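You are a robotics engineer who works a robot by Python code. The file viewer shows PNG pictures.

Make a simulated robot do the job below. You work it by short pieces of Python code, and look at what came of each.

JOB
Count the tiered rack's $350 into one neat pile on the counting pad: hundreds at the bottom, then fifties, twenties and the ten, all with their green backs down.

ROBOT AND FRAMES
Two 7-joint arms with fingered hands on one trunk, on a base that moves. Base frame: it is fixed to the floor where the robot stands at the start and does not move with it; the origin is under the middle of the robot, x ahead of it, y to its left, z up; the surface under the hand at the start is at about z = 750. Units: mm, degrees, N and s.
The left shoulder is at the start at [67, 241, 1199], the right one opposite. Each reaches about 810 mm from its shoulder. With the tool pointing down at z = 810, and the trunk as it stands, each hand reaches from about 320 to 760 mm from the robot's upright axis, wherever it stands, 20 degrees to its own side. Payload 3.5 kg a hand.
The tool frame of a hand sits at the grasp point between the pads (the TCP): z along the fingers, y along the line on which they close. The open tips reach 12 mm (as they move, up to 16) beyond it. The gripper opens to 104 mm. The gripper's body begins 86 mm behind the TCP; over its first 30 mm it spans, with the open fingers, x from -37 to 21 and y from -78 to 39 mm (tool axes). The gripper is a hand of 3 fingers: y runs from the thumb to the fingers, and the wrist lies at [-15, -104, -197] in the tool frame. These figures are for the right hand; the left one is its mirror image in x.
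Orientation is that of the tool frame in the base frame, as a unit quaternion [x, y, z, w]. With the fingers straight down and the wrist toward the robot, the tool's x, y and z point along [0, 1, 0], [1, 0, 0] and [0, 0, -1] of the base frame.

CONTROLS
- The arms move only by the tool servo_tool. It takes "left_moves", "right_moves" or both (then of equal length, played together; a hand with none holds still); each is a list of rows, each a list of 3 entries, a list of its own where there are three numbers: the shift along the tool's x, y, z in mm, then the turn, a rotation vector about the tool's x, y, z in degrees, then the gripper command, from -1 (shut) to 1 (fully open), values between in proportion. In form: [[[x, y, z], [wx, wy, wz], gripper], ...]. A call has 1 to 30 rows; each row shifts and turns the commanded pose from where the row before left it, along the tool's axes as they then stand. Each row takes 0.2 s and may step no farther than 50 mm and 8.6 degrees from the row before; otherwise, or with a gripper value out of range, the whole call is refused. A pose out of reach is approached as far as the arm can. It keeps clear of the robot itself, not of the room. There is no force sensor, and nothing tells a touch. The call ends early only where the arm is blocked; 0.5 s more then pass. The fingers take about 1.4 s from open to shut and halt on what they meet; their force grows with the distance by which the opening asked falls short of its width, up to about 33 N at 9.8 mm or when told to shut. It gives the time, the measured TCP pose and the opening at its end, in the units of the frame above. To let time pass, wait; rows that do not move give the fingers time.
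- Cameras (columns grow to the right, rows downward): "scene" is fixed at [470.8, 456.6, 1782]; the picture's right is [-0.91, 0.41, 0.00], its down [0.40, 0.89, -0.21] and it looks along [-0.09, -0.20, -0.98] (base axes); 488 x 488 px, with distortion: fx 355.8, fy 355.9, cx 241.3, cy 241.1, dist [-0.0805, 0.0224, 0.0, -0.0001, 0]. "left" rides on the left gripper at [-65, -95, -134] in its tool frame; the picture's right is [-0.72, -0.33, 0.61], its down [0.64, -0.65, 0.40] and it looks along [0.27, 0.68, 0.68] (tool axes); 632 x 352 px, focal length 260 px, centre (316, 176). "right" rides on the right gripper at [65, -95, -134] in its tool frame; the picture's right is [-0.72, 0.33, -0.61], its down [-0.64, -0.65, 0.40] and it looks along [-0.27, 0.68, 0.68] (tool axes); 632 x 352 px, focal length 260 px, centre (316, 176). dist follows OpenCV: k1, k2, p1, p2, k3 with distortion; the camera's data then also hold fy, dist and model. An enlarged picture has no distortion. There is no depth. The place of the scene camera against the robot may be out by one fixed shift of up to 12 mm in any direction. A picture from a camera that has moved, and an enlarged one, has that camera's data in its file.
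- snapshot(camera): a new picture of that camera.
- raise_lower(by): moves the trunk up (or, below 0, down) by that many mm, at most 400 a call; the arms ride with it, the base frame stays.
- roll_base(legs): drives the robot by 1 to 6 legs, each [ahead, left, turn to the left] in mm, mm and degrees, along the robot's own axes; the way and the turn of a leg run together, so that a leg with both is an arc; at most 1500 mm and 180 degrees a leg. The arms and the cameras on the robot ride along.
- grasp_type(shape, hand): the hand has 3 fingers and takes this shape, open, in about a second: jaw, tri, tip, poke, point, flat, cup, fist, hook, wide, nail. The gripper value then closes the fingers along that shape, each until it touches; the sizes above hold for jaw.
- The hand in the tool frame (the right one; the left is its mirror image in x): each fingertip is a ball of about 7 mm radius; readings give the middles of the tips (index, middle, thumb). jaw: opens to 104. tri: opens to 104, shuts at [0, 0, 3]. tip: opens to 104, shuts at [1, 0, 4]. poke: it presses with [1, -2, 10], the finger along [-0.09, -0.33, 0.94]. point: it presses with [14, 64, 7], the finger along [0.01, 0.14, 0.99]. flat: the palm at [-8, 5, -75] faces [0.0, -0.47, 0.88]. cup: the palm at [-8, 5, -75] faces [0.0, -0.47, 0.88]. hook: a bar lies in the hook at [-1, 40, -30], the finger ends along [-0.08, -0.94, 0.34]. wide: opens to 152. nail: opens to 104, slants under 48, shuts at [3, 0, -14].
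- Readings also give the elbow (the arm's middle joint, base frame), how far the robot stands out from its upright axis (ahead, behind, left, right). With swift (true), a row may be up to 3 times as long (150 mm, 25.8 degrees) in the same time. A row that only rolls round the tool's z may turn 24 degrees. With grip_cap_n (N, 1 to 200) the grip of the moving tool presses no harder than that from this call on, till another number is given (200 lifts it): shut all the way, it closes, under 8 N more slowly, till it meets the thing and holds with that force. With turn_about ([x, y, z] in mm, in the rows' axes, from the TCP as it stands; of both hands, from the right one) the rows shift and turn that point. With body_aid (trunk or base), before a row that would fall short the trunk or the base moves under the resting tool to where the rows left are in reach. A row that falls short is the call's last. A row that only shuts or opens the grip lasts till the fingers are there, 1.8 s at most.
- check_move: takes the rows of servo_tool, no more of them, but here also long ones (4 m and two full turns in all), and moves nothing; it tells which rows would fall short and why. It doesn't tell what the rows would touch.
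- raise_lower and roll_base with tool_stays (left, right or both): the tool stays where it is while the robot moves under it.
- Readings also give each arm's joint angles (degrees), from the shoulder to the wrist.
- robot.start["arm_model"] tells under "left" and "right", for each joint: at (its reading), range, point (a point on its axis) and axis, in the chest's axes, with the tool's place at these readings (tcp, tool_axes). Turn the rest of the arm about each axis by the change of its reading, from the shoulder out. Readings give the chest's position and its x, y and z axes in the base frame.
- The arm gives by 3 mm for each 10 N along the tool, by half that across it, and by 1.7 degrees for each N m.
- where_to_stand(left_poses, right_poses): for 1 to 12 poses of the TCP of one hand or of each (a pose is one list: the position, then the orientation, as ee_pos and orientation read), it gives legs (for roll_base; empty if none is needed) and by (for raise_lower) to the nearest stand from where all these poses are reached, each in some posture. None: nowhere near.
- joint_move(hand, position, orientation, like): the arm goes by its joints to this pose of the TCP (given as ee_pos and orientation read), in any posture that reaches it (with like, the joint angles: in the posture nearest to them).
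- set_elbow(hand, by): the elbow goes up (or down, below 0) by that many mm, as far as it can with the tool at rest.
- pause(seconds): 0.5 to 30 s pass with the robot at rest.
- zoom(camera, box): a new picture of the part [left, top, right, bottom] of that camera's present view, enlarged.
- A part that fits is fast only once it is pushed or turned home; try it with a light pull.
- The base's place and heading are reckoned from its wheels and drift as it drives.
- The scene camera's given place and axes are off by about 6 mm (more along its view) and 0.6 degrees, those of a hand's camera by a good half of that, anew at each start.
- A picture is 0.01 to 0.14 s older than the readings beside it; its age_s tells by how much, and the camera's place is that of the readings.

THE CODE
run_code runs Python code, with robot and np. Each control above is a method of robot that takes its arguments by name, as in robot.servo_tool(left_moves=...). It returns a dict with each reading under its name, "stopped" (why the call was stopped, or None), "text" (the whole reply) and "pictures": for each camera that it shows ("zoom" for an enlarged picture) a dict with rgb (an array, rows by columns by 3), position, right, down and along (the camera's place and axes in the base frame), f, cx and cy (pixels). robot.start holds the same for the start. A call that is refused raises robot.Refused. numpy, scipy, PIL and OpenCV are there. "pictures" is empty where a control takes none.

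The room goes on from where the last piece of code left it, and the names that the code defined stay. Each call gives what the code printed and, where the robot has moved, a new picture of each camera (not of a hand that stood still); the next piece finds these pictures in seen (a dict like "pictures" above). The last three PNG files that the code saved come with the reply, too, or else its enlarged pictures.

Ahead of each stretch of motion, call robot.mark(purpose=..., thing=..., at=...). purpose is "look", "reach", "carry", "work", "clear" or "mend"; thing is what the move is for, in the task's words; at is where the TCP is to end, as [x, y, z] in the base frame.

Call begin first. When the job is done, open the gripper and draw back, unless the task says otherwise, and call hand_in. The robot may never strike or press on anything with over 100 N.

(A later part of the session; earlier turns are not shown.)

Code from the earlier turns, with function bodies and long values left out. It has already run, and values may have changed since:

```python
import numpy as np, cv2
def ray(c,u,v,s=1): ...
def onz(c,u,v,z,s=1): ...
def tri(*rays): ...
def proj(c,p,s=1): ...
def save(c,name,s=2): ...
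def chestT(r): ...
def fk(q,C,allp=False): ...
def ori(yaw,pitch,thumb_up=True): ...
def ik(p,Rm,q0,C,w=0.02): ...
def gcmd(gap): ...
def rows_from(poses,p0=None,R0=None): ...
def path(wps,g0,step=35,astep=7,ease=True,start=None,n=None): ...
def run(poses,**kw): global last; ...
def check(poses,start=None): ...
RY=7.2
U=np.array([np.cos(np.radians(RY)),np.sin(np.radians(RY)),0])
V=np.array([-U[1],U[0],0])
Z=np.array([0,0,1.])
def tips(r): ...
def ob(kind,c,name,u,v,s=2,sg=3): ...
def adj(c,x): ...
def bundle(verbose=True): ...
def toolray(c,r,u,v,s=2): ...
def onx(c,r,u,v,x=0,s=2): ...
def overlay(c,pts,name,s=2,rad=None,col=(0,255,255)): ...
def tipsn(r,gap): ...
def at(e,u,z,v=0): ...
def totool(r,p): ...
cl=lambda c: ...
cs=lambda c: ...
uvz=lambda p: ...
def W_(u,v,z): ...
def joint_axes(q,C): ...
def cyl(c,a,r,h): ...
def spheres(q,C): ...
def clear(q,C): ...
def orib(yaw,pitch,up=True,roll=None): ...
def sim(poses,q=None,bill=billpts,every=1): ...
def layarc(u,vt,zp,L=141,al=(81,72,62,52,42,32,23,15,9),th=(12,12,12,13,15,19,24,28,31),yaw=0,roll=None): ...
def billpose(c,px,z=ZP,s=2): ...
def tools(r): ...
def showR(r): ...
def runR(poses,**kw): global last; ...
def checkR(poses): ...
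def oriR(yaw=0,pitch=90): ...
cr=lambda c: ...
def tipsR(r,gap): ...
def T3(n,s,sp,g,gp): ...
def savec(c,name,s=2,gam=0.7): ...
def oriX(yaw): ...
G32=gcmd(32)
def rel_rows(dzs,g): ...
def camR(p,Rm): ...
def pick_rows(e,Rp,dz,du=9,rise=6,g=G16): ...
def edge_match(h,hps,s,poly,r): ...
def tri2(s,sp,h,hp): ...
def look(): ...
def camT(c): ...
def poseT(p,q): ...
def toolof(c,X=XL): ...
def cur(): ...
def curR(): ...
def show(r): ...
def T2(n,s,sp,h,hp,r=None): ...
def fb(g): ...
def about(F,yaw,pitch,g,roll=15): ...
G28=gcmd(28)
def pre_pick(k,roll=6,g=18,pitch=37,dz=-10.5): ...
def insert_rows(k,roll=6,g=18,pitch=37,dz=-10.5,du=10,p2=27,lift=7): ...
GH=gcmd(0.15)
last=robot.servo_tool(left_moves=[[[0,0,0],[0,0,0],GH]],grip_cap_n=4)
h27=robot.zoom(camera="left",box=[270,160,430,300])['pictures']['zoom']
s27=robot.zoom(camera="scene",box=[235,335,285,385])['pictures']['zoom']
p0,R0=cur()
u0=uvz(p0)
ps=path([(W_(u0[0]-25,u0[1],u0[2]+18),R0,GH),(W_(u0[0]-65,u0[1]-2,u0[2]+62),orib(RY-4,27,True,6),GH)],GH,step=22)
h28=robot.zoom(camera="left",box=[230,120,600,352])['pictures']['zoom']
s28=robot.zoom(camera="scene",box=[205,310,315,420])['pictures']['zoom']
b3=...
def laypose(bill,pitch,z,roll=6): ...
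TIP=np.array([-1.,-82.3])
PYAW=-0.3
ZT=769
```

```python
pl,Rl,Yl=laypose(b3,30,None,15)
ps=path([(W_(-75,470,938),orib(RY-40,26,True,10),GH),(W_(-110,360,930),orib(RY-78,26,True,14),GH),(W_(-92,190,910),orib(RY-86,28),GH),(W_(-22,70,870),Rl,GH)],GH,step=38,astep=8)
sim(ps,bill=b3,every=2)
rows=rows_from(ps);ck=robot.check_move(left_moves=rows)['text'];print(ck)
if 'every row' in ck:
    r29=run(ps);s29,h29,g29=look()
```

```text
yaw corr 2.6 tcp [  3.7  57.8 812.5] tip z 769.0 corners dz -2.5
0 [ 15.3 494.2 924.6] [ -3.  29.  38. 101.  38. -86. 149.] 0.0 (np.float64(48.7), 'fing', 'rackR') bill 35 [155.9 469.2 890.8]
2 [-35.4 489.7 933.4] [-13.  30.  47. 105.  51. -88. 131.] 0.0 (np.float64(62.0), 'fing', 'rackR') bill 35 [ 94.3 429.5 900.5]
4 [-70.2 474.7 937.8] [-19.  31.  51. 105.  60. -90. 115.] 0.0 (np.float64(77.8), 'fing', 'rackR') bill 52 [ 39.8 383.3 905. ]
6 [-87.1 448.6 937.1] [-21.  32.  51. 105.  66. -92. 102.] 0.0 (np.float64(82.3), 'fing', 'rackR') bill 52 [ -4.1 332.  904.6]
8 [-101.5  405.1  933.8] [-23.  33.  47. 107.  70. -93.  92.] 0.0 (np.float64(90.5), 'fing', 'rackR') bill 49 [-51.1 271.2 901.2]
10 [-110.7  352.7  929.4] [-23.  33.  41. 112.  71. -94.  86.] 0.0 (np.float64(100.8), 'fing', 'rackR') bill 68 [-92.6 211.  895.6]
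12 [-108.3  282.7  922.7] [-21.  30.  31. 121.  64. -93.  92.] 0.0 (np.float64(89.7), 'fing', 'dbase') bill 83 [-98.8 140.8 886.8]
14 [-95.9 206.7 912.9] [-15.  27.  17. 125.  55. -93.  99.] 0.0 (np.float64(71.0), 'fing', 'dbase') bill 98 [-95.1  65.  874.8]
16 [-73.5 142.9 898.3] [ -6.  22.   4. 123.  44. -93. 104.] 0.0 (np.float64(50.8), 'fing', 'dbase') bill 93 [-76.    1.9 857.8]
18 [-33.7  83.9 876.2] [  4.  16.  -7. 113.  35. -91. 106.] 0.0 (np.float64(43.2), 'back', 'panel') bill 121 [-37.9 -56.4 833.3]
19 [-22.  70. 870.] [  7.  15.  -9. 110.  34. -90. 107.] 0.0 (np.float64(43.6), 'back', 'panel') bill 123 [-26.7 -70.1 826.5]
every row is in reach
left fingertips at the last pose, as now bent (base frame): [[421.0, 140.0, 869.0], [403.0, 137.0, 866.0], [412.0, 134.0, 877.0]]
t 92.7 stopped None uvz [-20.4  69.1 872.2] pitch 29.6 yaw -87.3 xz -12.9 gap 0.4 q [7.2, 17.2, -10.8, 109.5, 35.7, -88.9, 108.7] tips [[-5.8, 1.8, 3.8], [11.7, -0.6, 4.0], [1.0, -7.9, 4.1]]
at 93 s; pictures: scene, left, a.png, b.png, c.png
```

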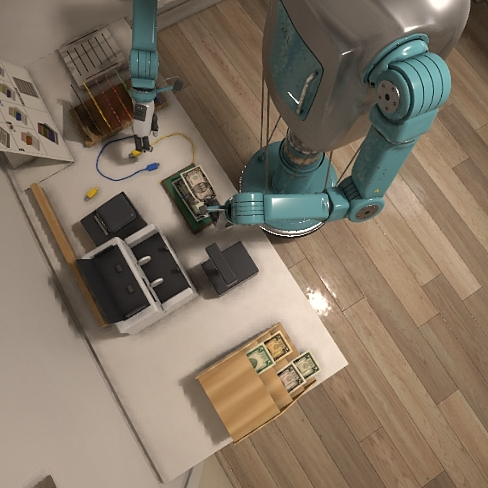

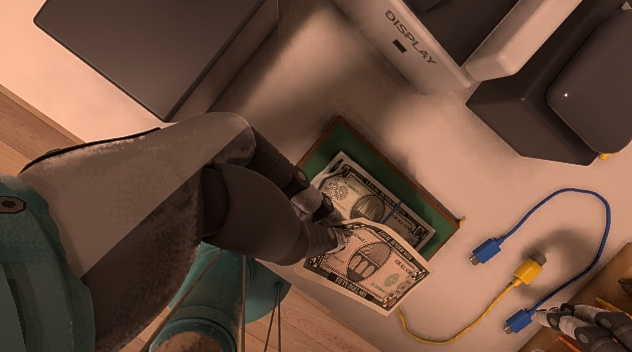

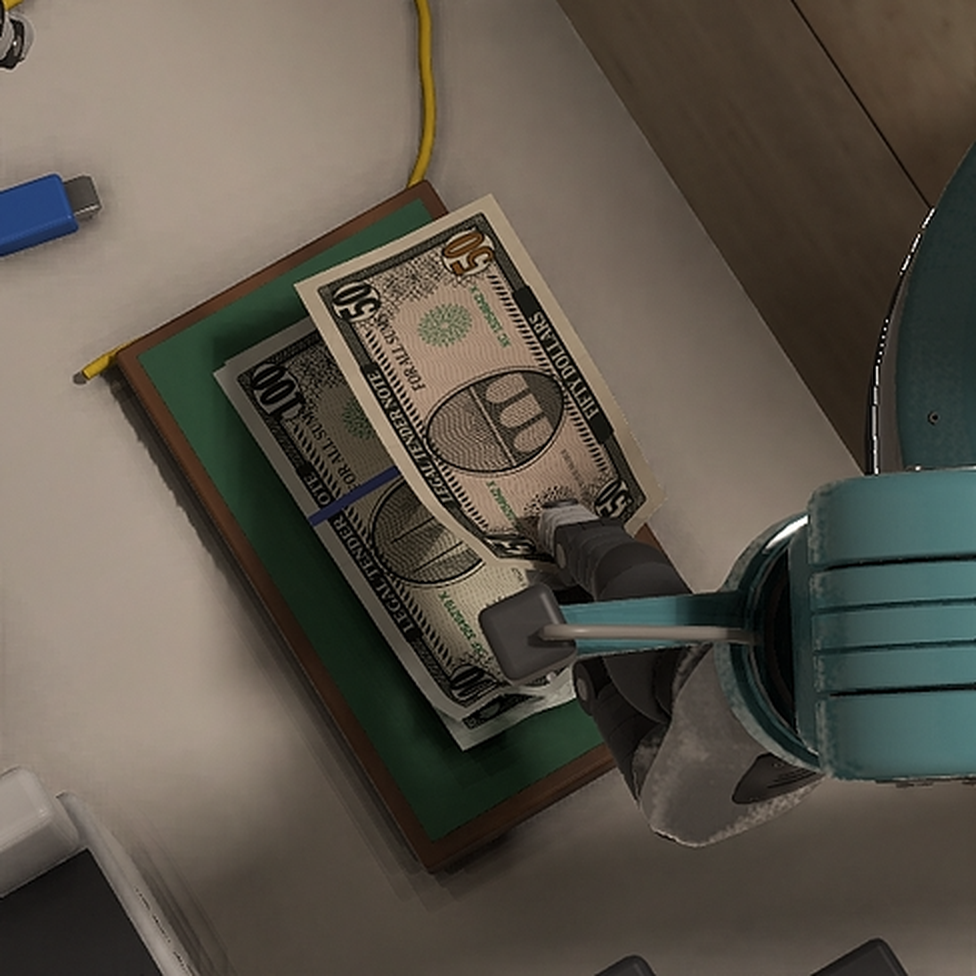

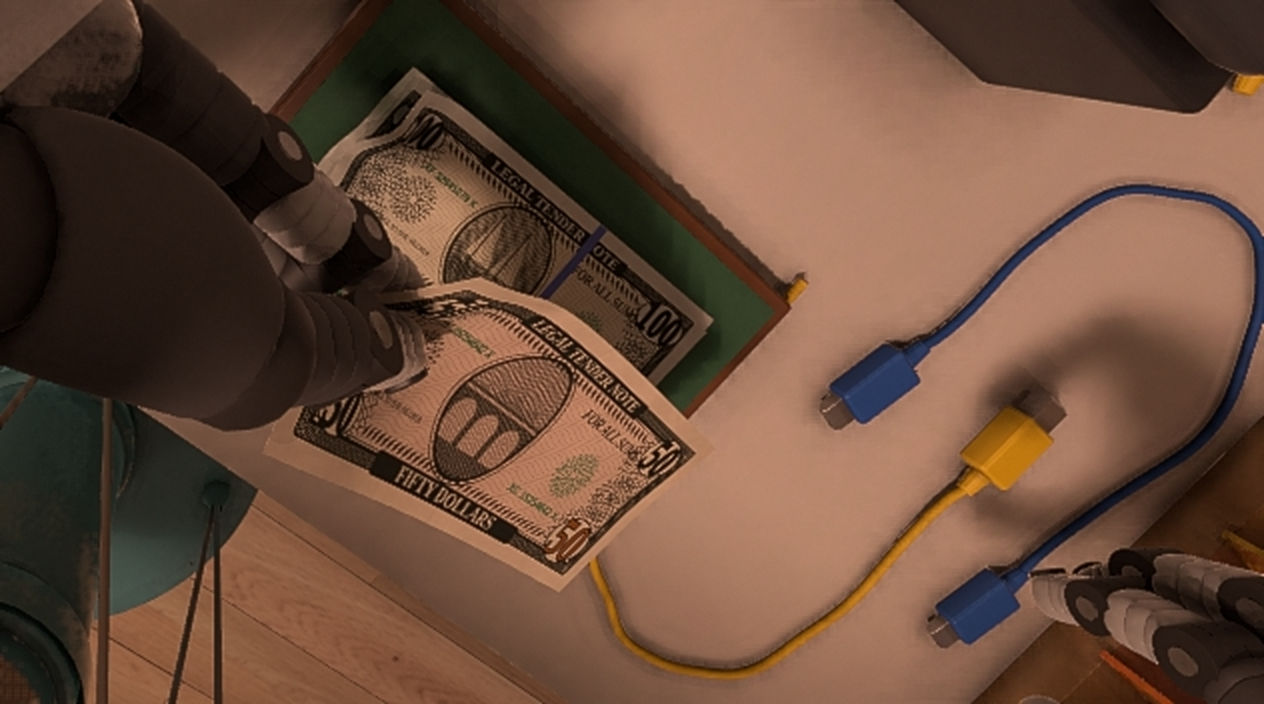

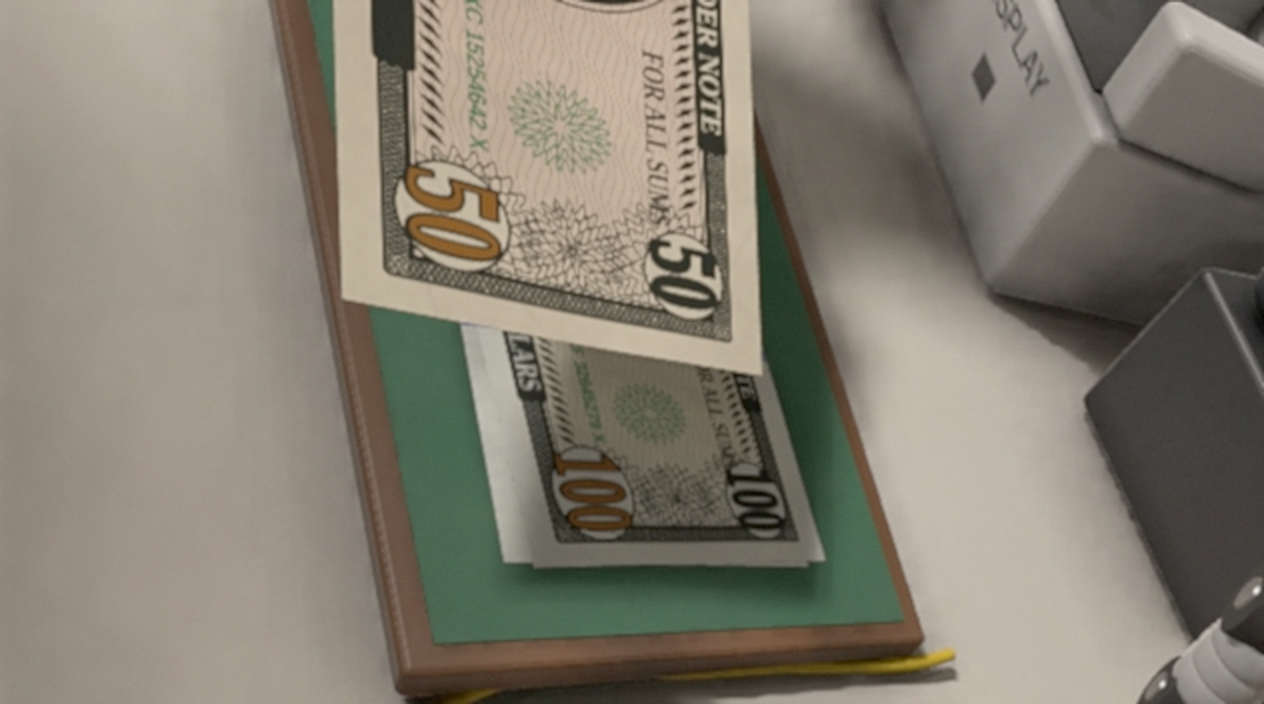

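```python
b3=[T2('tip back',s29,(294,284),h29,(713,450)),T2('tip front',s29,(492,193),h29,(558,590)),T2('held front',s29,(665,497),h29,(262,453)),T2('held back',s29,(504,562),h29,(480,278))]
T3('tip back',s29,(294,284),g29,(762,375));T3('tip front',s29,(492,193),g29,(342,299))
print(uvz(cur()[0]))
for pt in (22,26,30): laypose(b3,pt,None,15)
```

```text
tip back [  0.6 -70.4 818.7] [1.2, 1.2] tool [-19.6 -18.7 148.6]
tip front [-64.8 -63.9 819.2] [0.6, 0.6] tool [ 44.3 -31.3 140. ]
held front [-48.7  74.7 895.5] [0.9, 0.9] tool [ 23.  -23.8 -17.3]
held back [  0.   67.1 896.8] [1.1, 1.1] tool [-25.2 -17.2  -9.5]
tip back [  1.4 -69.4 820.1] [0.6, 0.6]
tip front [-64.8 -64.1 819.1] [0.5, 0.5]
[-20.1  69.4 872. ]
yaw corr 5.2 tcp [  4.4  60.4 803.6] tip z 769.0 corners dz 0.9
yaw corr 5.4 tcp [  4.3  57.7 813.4] tip z 769.0 corners dz 0.2
yaw corr 5.6 tcp [  4.1  54.3 823. ] tip z 769.0 corners dz -0.5
at 93 s; pictures: none, as the robot has not moved
```

```python
def laypose(bill,pitch,z=None,roll=15):
    tip=(bill[0]+bill[1])/2
    Rm=orib(RY-90,pitch,True,roll);w=Rm.apply(bill[0]-bill[1]);yaw=np.degrees(np.arctan2(w@V,w@U))
    Y=RY-90+PYAW-yaw;Rm=orib(Y,pitch,True,roll);t=Rm.apply(tip)
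    if z is None: z=ZT-t[2]
    p=W_(TIP[0]-t@U,TIP[1]-t@V,z);print('yaw corr %.1f'%(PYAW-yaw),'tcp',uvz(p),'tip z %.1f'%(z+t[2]),'corners dz',w[2].round(1));return p,Rm,Y
pl,Rl,Yl=laypose(b3,26)
low=pl+V*3.2;low[2]=802
ps=path([(pl+Z*18-U*2,Rl,GH),(pl,Rl,GH)],GH,step=25)+[(low,orib(Yl,28),GH)]
sim(ps,bill=b3)
r30=run(ps);s30,h30,g30=look()
```

```text
yaw corr 8.1 tcp [ -2.3  57.8 813.4] tip z 769.0 corners dz 0.2
0 [-15.   65.1 863. ] [  7.  16. -11. 107.  35. -86. 109.] 0.0 (np.float64(42.8), 'back', 'panel') bill 120 [-23.9 -72.4 811.9]
1 [ -7.3  59.2 844.1] [  7.  14. -11. 103.  34. -81. 108.] 0.0 (np.float64(46.0), 'back', 'panel') bill 112 [-10. -80. 797.]
2 [ -3.2  57.7 824. ] [  6.  13. -11.  99.  34. -77. 107.] 0.0 (np.float64(40.4), 'back', 'dbase') bill 108 [ -1.9 -82.4 779.6]
3 [ -2.3  57.8 813.4] [  6.  13. -11.  96.  34. -75. 106.] 0.0 (np.float64(37.6), 'wrist', 'panel') bill 107 [ -1.  -82.3 769. ]
4 [ -2.3  61.  802. ] [  7.  13. -12.  95.  32. -74. 106.] 0.0 (np.float64(35.3), 'back', 'dbase') bill 107 [ -1.2 -77.5 752.8]
t 94.1 stopped None uvz [ -3.8  60.9 800.8] pitch 28.1 yaw -82.0 xz -13.4 gap 0.4 q [6.3, 12.7, -11.3, 95.2, 31.8, -74.5, 105.3] tips [[-5.8, 1.8, 3.8], [11.7, -0.6, 4.0], [1.0, -7.9, 4.1]]
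at 94 s; pictures: scene, left, a.png, b.png, c.png
```

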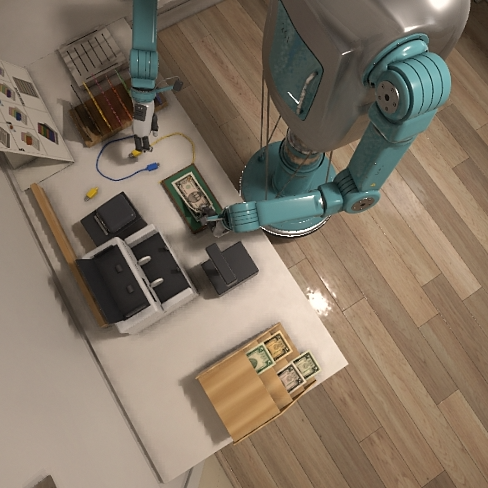

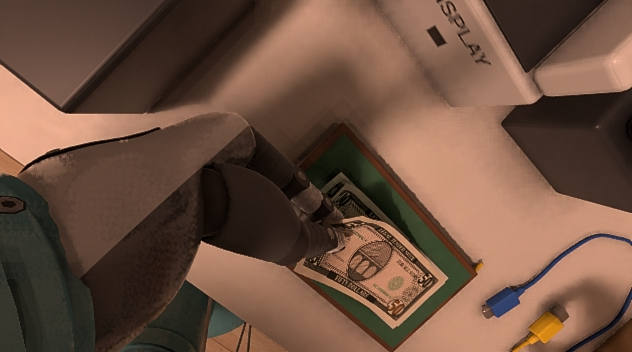

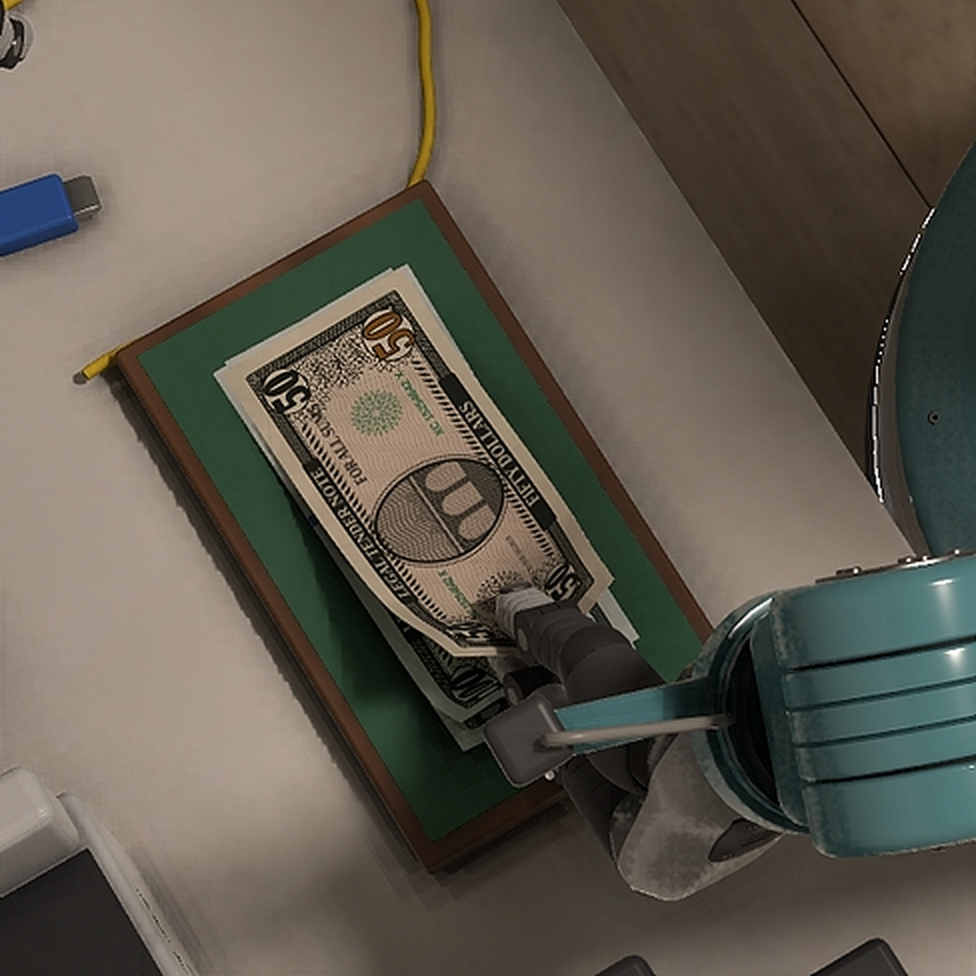

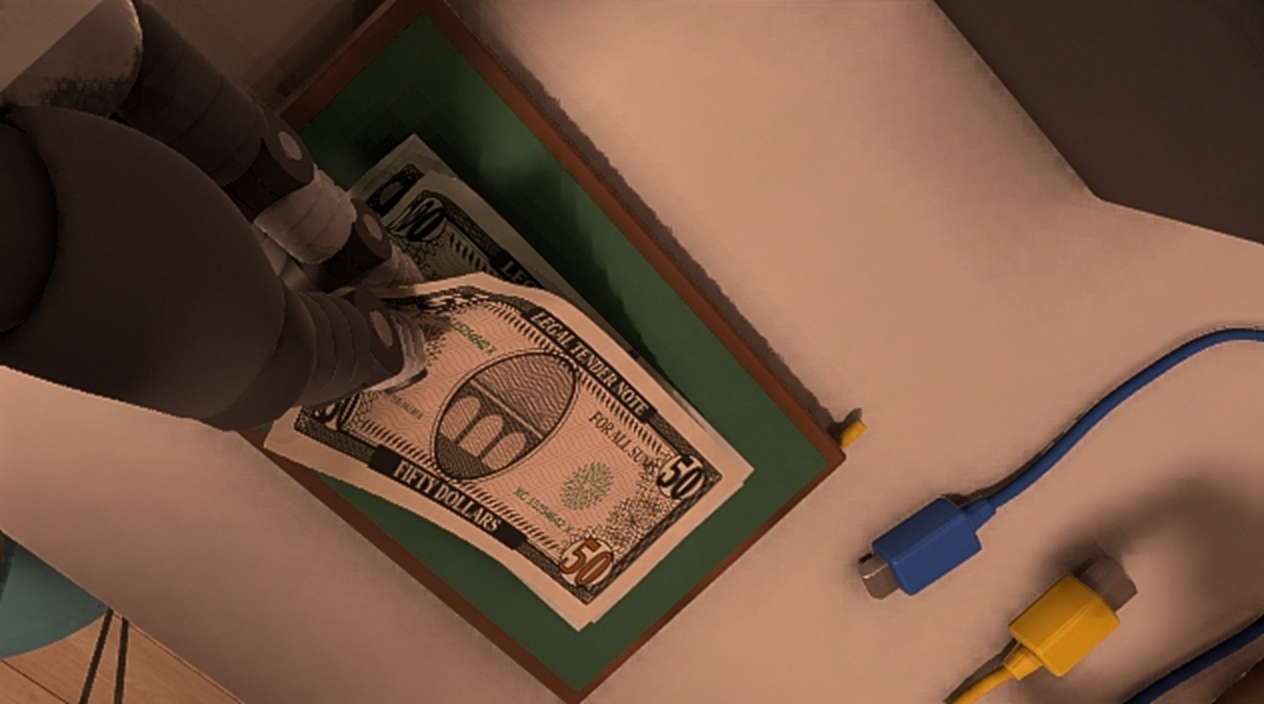

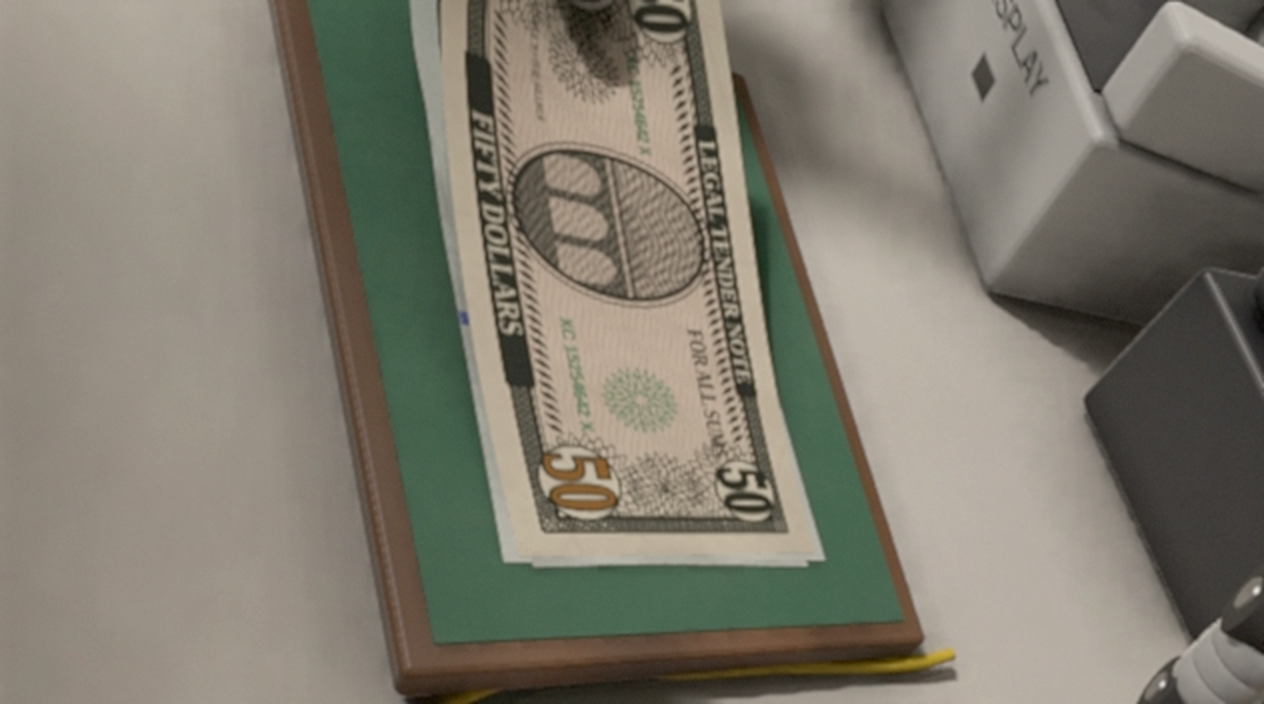

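```python
def release1(Y,p_start,Fz,back=6,roll=15,ycl=1.0):
    p0,R0=cur();F=p0+R0.apply([2.5,ycl,4]);print('F closed',uvz(F));F[2]=Fz
    p1=p0.copy();p1[2]=Fz-R0.apply(fb(5))[2]-1.5
    ps=[(p1,R0,GH),(p1,R0,gcmd(5))]
    n=int(np.ceil((72-p_start)/7.6))
    for i in range(1,n+1):
        f=i/n;ps.append(about(F+V*(1.5+(back-1.5)*f**2),Y,p_start+(72-p_start)*f,min(28,5+6*i),roll))
    return ps,F
ps,F0=release1(Yl,28,797)
ps+=[about(F0+V*12,Yl,73,28)]
sim(ps,bill=[],every=2)
robot.mark(purpose="clear",thing="fifty on the pile",at=[float(x) for x in about(F0+V*30,Yl,73,28)[0]])
r31=run(ps);s31,h31,g31=look()
```

```text
F closed [ -4.1  57.8 798.1]
0 [ -2.4  60.8 804.1] [  7.  13. -11.  95.  32. -75. 105.] 0.0 (np.float64(36.2), 'back', 'dbase') bill 0 
2 [ -4.4  55.2 809.7] [  9.  12. -15.  98.  23. -82. 111.] 0.0 (np.float64(46.3), 'back', 'dbase') bill 0 
4 [ -4.9  48.6 812. ] [ 15.   9. -24.  97.   9. -94. 118.] 0.0 (np.float64(68.4), 'back', 'dbase') bill 0 
6 [ -4.7  44.9 809.6] [  21.    5.  -32.   90.   -1. -103.  122.] 0.0 (np.float64(73.1), 'cam', 'counter') bill 0 
8 [ -4.5  50.7 806.9] [  24.    3.  -36.   85.   -6. -108.  123.] 0.0 (np.float64(69.7), 'cam', 'counter') bill 0 
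t 96.8 stopped None uvz [ -6.   51.9 808.1] pitch 73.0 yaw -81.7 xz -4.3 gap 27.8 q [29.5, 9.2, -45.8, 85.4, 6.0, -108.2, 132.2] tips [[-6.7, 21.3, 4.1], [10.8, 21.1, 4.4], [-0.1, -21.8, 3.0]]
at 97 s; pictures: scene, left, a.png, b.png, c.png
```

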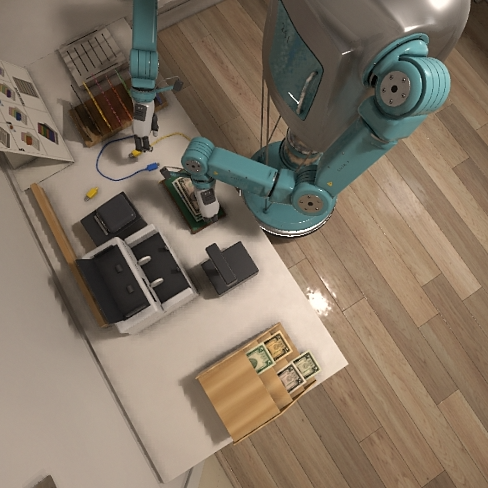

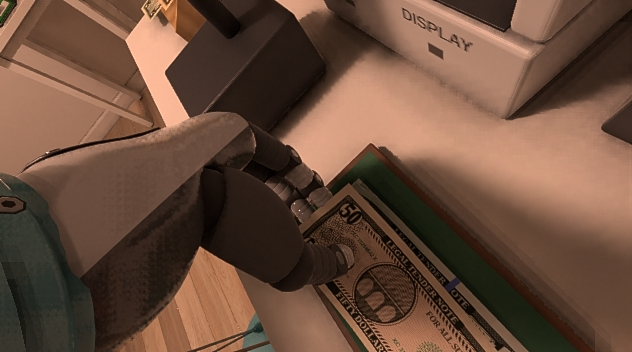

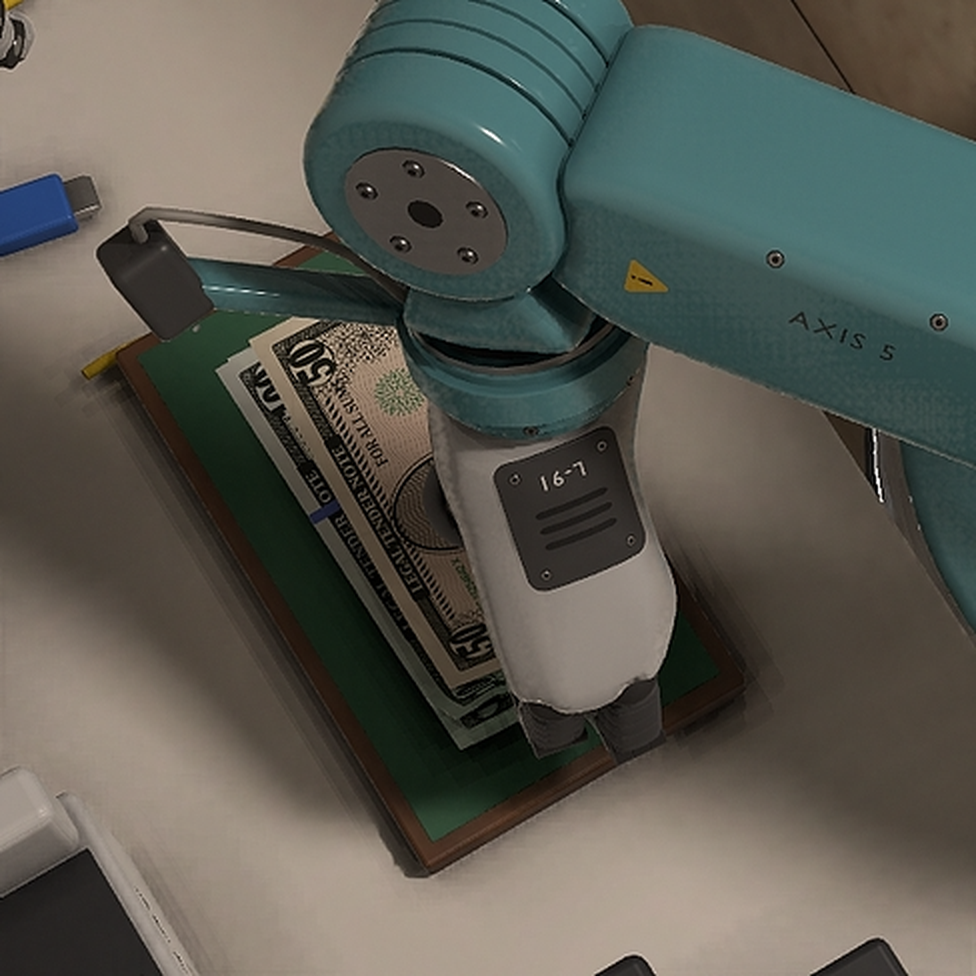

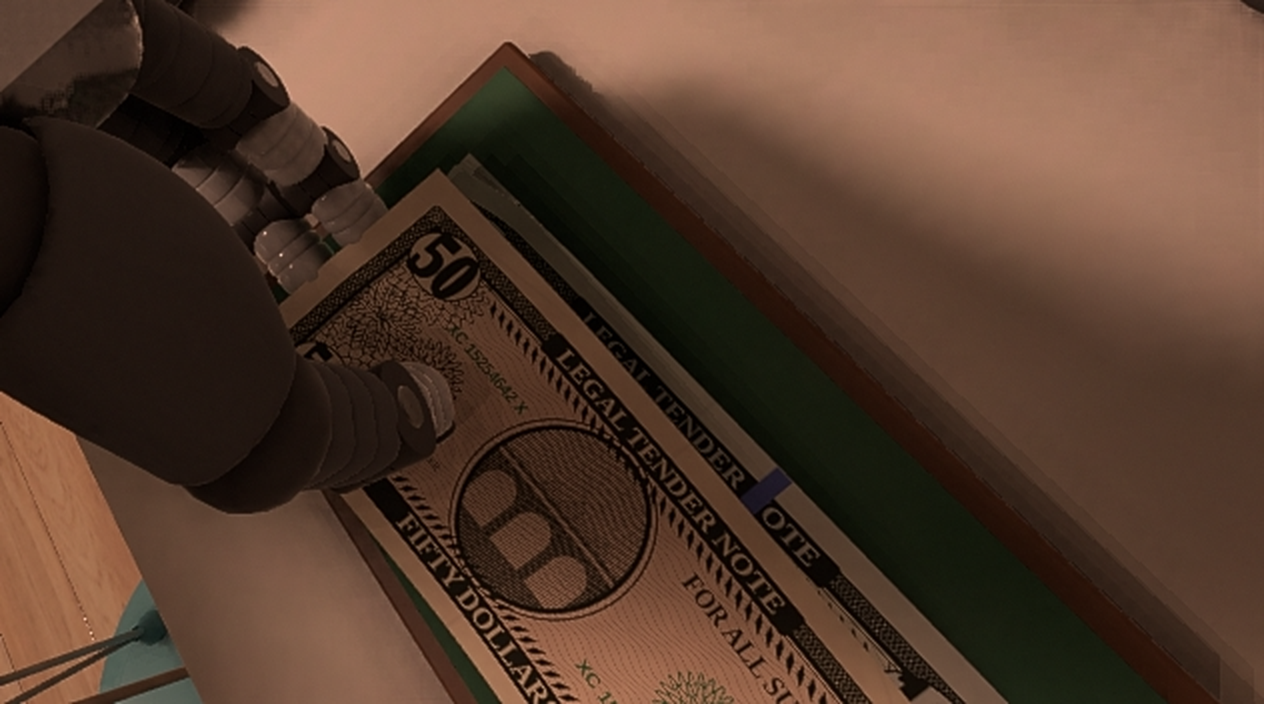

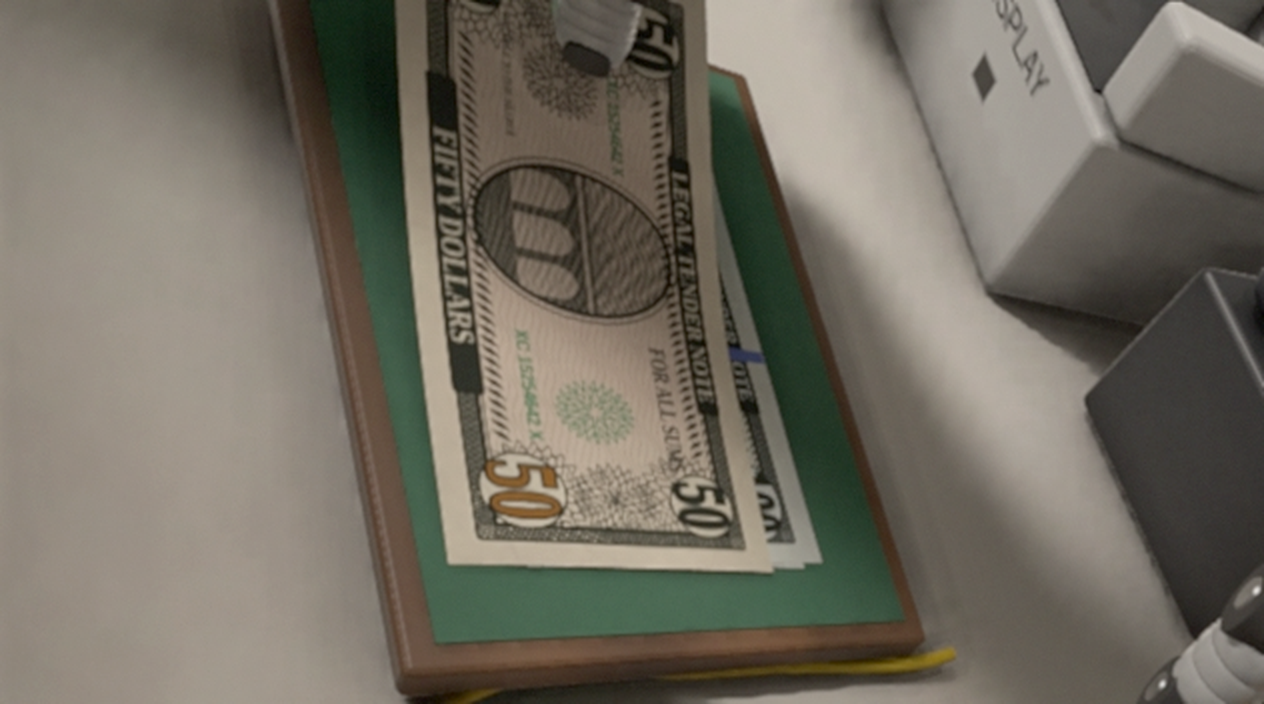

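```python
T2('held back',s31,(457,697),h31,(439,168));T3('tip back',s31,(249,340),g31,(773,573))
print('tips by right cam',[uvz(onz(cr(g31),u,v,768,2)) for u,v in [(773,573),(447,563),(821,562),(805,568)]])
print('before',[uvz(onz(cr(g30),u,v,768,2)) for u,v in [(818,553),(511,556),(824,560),(808,566),(503,562)]])
p0,R0=cur();print(uvz(p0),[uvz(p0+R0.apply(t)) for t in ([-6,21,4],[11,21,4],[0,-21.5,3])])
gw=robot.zoom(camera="right",box=[100,0,260,90])['pictures']['zoom'];savec(gw,'a.png')
hw=robot.zoom(camera="left",box=[270,160,440,300])['pictures']['zoom'];savec(hw,'b.png')
```

```text
held back [ 24.5  64.  804.8] [0.4, 0.4] tool [-28.3  16.3   0.4]
tip back [ 19.2 -85.4 766. ] [0.6, 0.6]
tips by right cam [array([ 17.6, -86.2, 768. ]), array([-48.5, -83.2, 768. ]), array([ 30.9, -83.2, 768. ]), array([ 26.2, -84.9, 768. ])]
before [array([ 31.1, -80.8, 768. ]), array([-36.9, -81.9, 768. ]), array([ 32.1, -82.9, 768. ]), array([ 27.4, -84.6, 768. ]), array([-38.6, -83.3, 768. ])]
[ -5.6  51.6 807.6] [array([  3.1,  69.8, 798.3]), array([-13.7,  71.6, 797. ]), array([ -8.1,  30.3, 810.8])]
at 97 s; pictures: a.png, b.png
```

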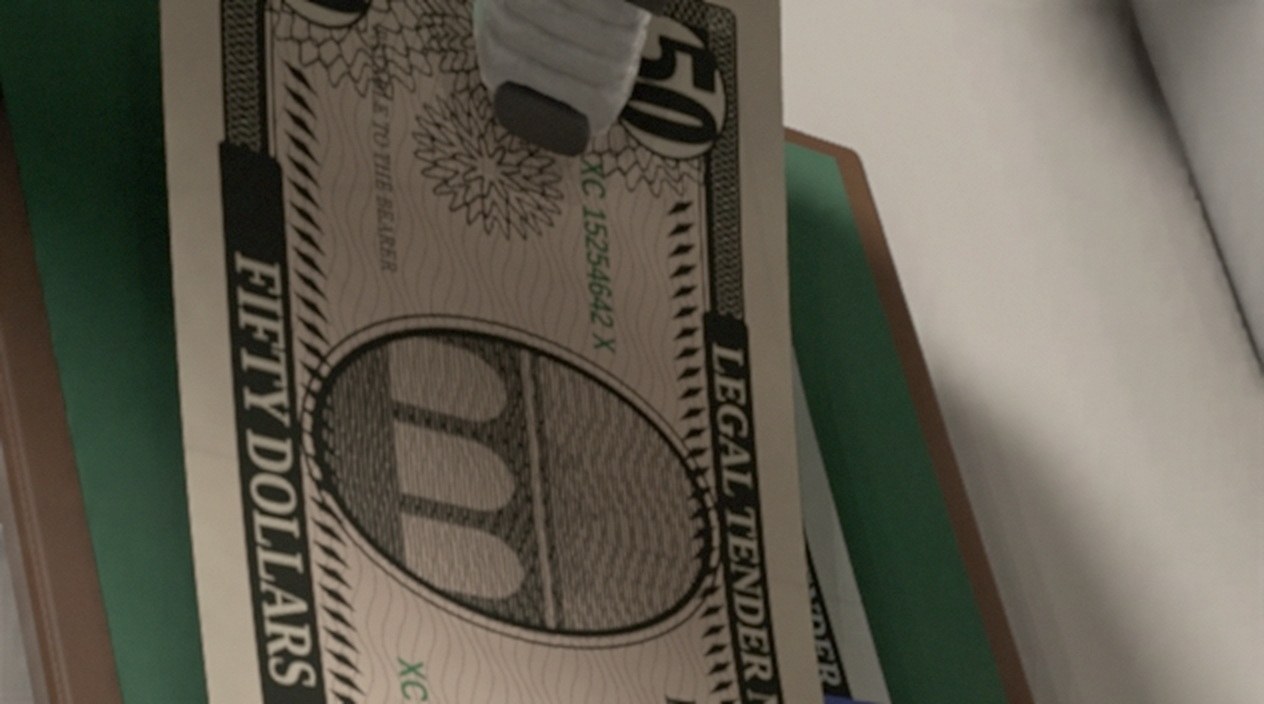

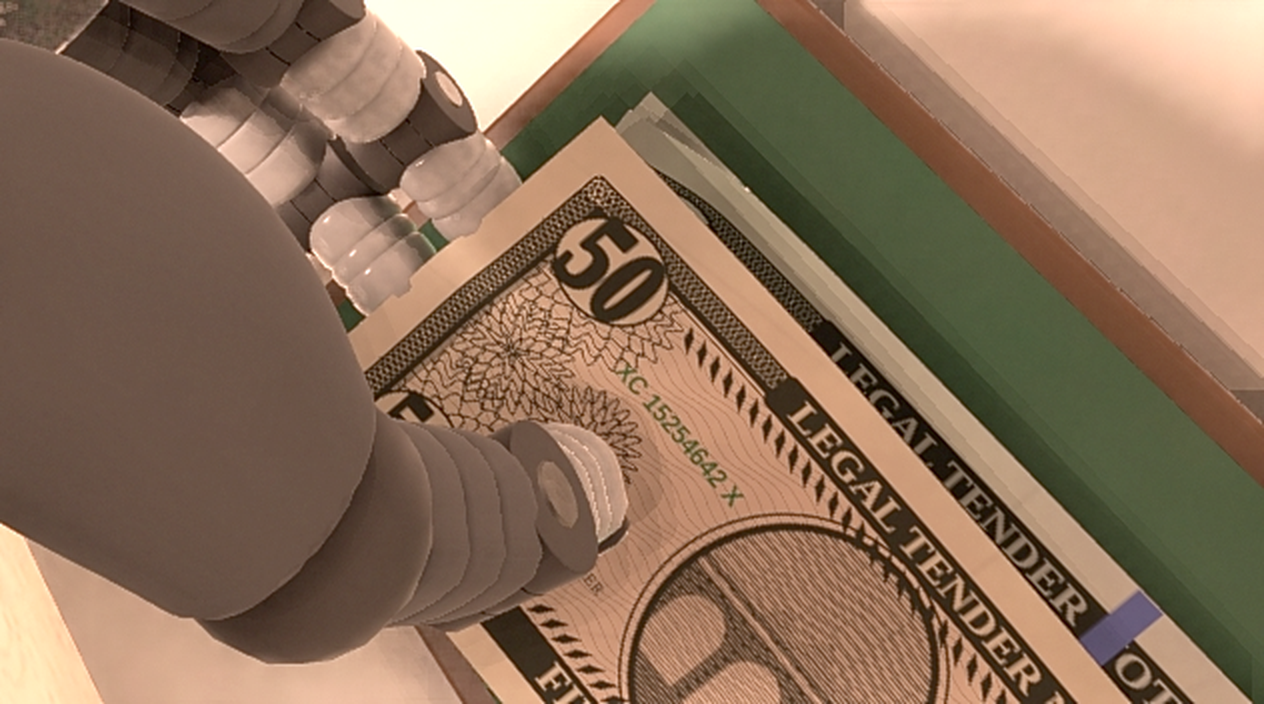

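```python
for n,a,b in [('band end back',(338,463),(709,414))]: T3(n,s31,a,g31,b)
robot.mark(purpose="mend",thing="fifty on the pile",at=[float(x) for x in W_(-52.5,-94,779)])
psR=path([(W_(-40,-130,825),oriR(-18,91),gcmd(90)),(W_(-66,-96,800),oriR(0,91),1),(W_(-67,-94,780),oriR(0,91),1)],G32,step=30,astep=8,start=curR())
ck=robot.check_move(right_moves=rows_from(psR,*curR()))['text'];print(ck)
if 'every row' in ck:
    r32=runR(psR)
    g32=robot.zoom(camera="right",box=[220,90,440,260])['pictures']['zoom'];savec(g32,'a.png')
    s32=robot.zoom(camera="scene",box=[150,145,250,245])['pictures']['zoom'];save(s32,'b.png')
    p,Rm=curR();print([uvz(p+Rm.apply(t)) for t in ([6,59,3.3],[-11,59,3.8],[0,-59.5,2])])
```

```text
band end back [ 15.9 -36.3 762.1] [0.1, 0.1]
every row is in reach
right fingertips at the last pose, as now bent (base frame): [[380.0, -4.0, 777.0], [397.0, -2.0, 777.0], [392.0, -50.0, 779.0]]
t 98.8 stopped None R uvz [-69.  -94.2 781.5] pitch 89.0 yheading 0.0 gap 95.0 q [67.9, 21.1, -110.6, 77.1, 105.9, -29.9, -58.3] elbow [304.3, -324.3, 1140.5] [[5.7, 58.3, 2.8], [-10.4, 58.7, 4.6], [-0.4, -59.9, 2.1]]
[array([-74.9, -35.5, 776.6]), array([-57.9, -35.6, 776.1]), array([ -69. , -154. ,  779.5])]
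at 101 s; pictures: scene, right, a.png, b.png
```

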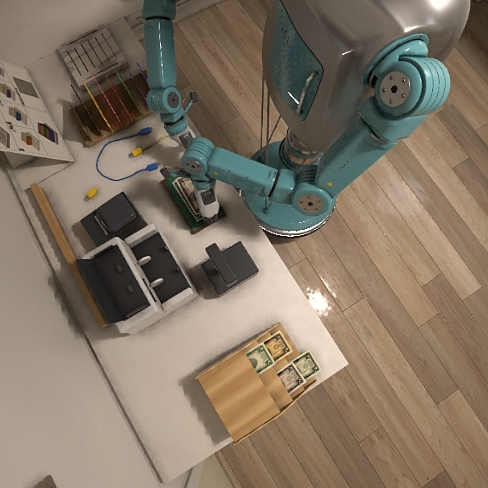

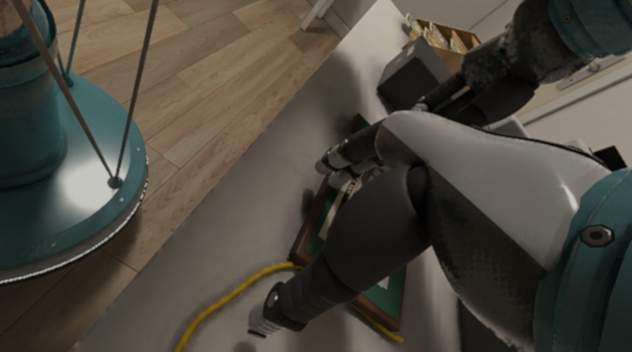

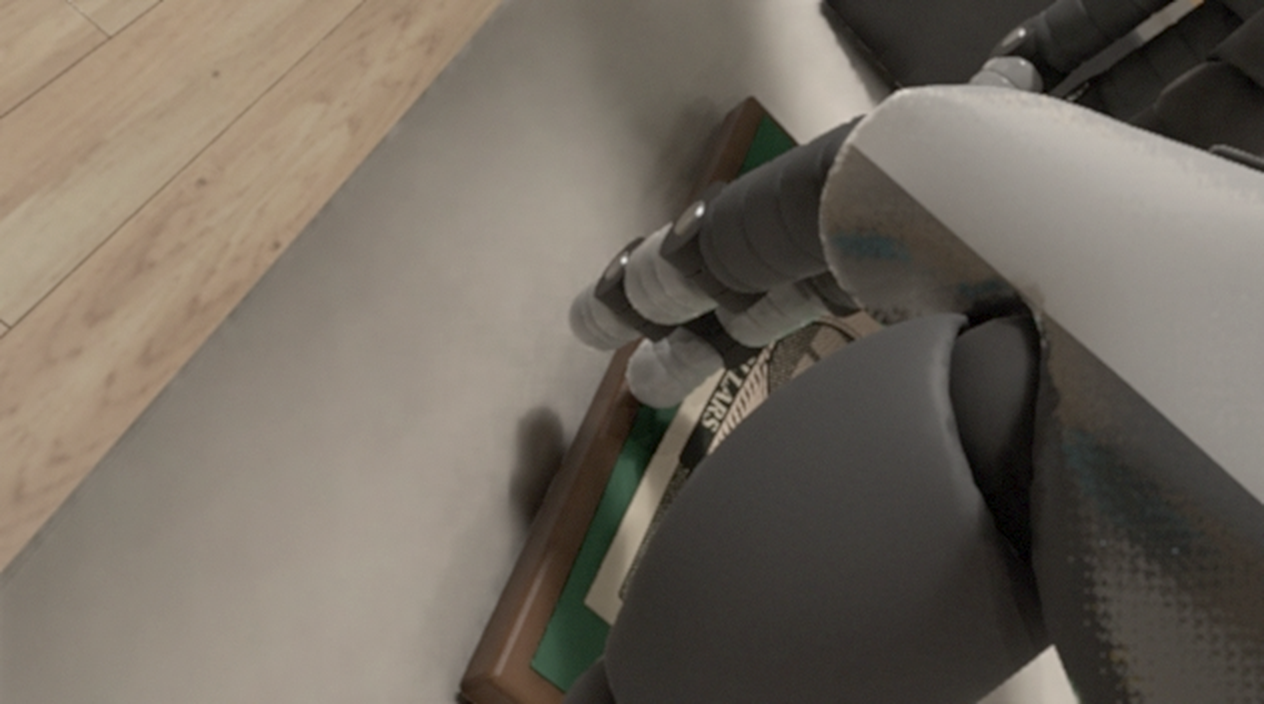

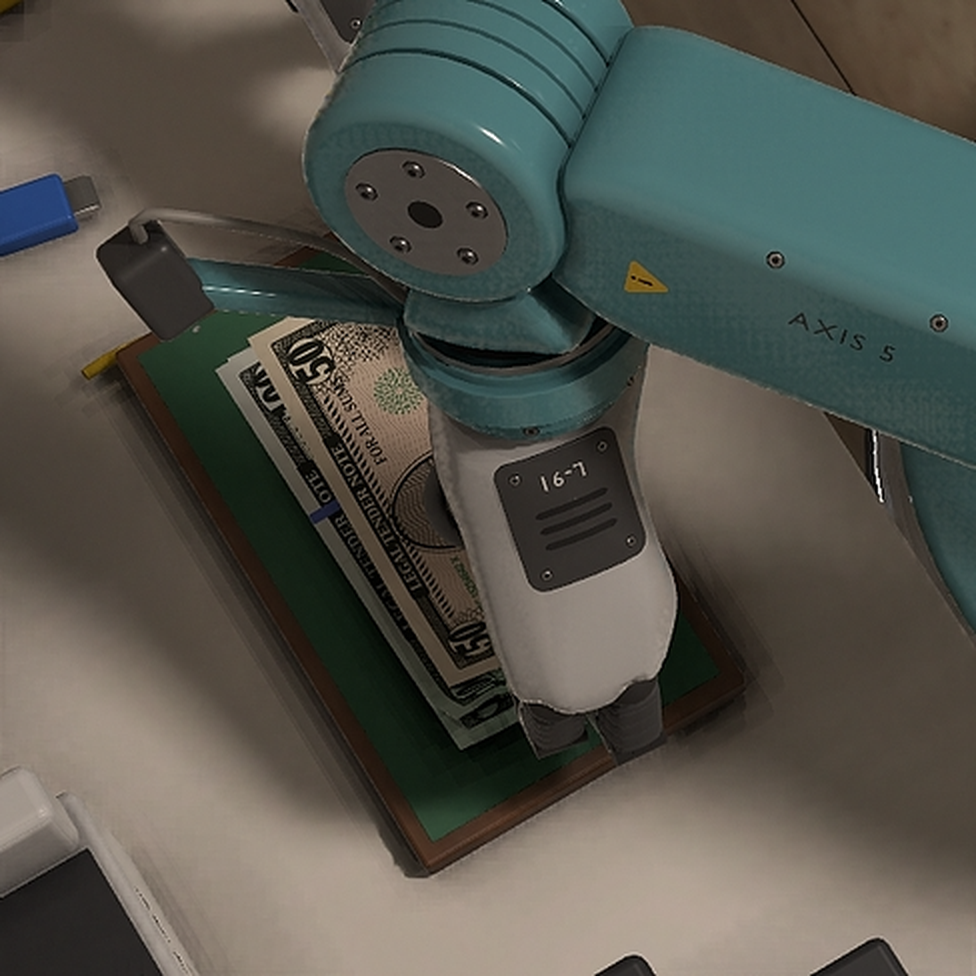

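```python
for n,a,b in [('band end',(468,392),(688,464)),('S',(460,335),(711,424)),('corner',(447,563),(584,601)),('feltFR',(432,642),(531,665))]:
    p,e=tri(ray(cr(g31),*a,2),ray(cr(g32),*b,2));print(n,uvz(p),e)
```

```text
band end [-38.1 -40.7 767.2] [0.2, 0.2]
S [-37.5 -28.2 769.4] [0.9, 0.9]
corner [-47.7 -82.  764.7] [0.5, 0.5]
feltFR [-52.9 -99.6 765.3] [0.3, 0.3]
at 101 s; pictures: none, as the robot has not moved
```

```python
pL,RL=cur()
LS=[((0,-21.5,3),9),((0,-33,-16),10),((0,-40,-38),12),((0,-43,-58),15),((-6,-38,-82),22),((0,-45,-110),30),((15,-65,-140),42),((-69,-105,-144),21),((15,-104,-197),56)]
RS=[((-11,59,4),8),((-12,64,-18),9),((-13,60,-42),10),((-14,42,-65),11),((-15,20,-85),22),((-15,-5,-100),24),((5,20,-85),20),((-15,-35,-120),28),((-15,-65,-140),42),((-15,-104,-197),56)]
def hh(pl_,Rl_,pr,Rr):
    return min((round(np.linalg.norm(pl_+Rl_.apply(a)-pr-Rr.apply(b))-ra-rb,1),a,b) for a,ra in LS for b,rb in RS)
for vv in (-35,-15,-5,5):
    print(vv,hh(pL+U*8,RL,W_(-51,vv-59,779),oriR(0,91)),hh(pL+U*8,RL,W_(-51,vv-59,780),oriR(-20,91)))
print([uvz(pL+RL.apply(a)) for a,_ in LS])
for n,a,b in [('D',(455,250),None)]: pass
for uv in [(448,290),(444,200),(440,130),(438,78)]:
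    o,d=ray(cr(g31),*uv,2)
    # front print band lies 8 mm inside the front edge: u = -39.7+0.04*(v+82)
    ts=np.linspace(150,400,2000);q=np.array([uvz(o+d*t) for t in ts]);i=np.argmin(np.abs(q[:,0]-(-39.7+0.04*(q[:,1]+82))));print(uv,q[i])
```

```text
-35 (np.float64(48.6), (0, -33, -16), (-13, 60, -42)) (np.float64(48.3), (0, -33, -16), (-13, 60, -42))
-15 (np.float64(33.0), (0, -33, -16), (-13, 60, -42)) (np.float64(29.4), (0, -33, -16), (-13, 60, -42))
-5 (np.float64(26.5), (0, -33, -16), (-13, 60, -42)) (np.float64(20.4), (0, -33, -16), (-13, 60, -42))
5 (np.float64(21.4), (0, -33, -16), (-13, 60, -42)) (np.float64(11.9), (0, -33, -16), (-13, 60, -42))
[array([ -8.2,  29.5, 810.8]), array([-10.5,  24.1, 832.3]), array([-12.2,  23.9, 855.3]), array([-13.5,  26.8, 875.2]), array([ -7.9,  37.9, 897.2]), array([-15.9,  40.1, 925.5]), array([-34.5,  31.4, 958.7]), array([ 43.7, -14.4, 980.3]), array([ -41.7,   10.9, 1024.3])]
(448, 290) [-36.8 -10.2 763.7]
(444, 200) [-36.1   6.9 773.4]
(440, 130) [-35.6  20.7 780.1]
(438, 78) [-35.2  30.  785.8]
at 103 s; pictures: none, as the robot has not moved
```

```python
def run2(pl_,pr_,**kw):
    global last
    last=robot.servo_tool(left_moves=rows_from(pl_,*cur()),right_moves=rows_from(pr_,*curR()),**kw)
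    if last['stopped']: print(last['text'])
    show(last);showR(last);return last
pL,RL=cur()
pr=[(W_(-68,-75,779.5),oriR(0,91),1),(W_(-67,-57,778.8),oriR(0,91),1),(W_(-63,-56,778.8),oriR(0,91),1),(W_(-59,-56,778.8),oriR(0,91),1),(W_(-55.5,-56,778.8),oriR(0,91),1),(W_(-53,-56,778.8),oriR(0,91),1)]
pl_=[(pL+U*d,RL,G28) for d in (0,0,0.5,3.5,6,7.5)]
r33=run2(pl_,pr)
g33=robot.zoom(camera="right",box=[220,90,440,260])['pictures']['zoom'];savec(g33,'a.png')
s33=robot.zoom(camera="scene",box=[150,145,250,245])['pictures']['zoom'];save(s33,'b.png')
h33=robot.zoom(camera="left",box=[250,130,570,352])['pictures']['zoom'];savec(h33,'c.png')
```

```text
t 107.6 stopped None uvz [  0.9  49.9 806.7] pitch 72.8 yaw -81.8 xz -4.4 gap 27.8 q [30.4, 8.7, -45.4, 83.6, 6.1, -107.3, 131.6] tips [[-6.7, 21.3, 4.1], [10.8, 21.1, 4.4], [-0.1, -21.8, 3.0]]
t 107.6 stopped None R uvz [-52.4 -55.5 780.7] pitch 89.0 yheading 0.0 gap 94.6 q [66.8, 13.4, -109.2, 68.8, 107.3, -31.6, -58.5] elbow [308.3, -286.1, 1132.6] [[5.7, 58.3, 2.8], [-10.4, 58.7, 4.6], [0.2, -59.4, 0.9]]
at 110 s; pictures: scene, right, left, a.png, b.png, c.png
```

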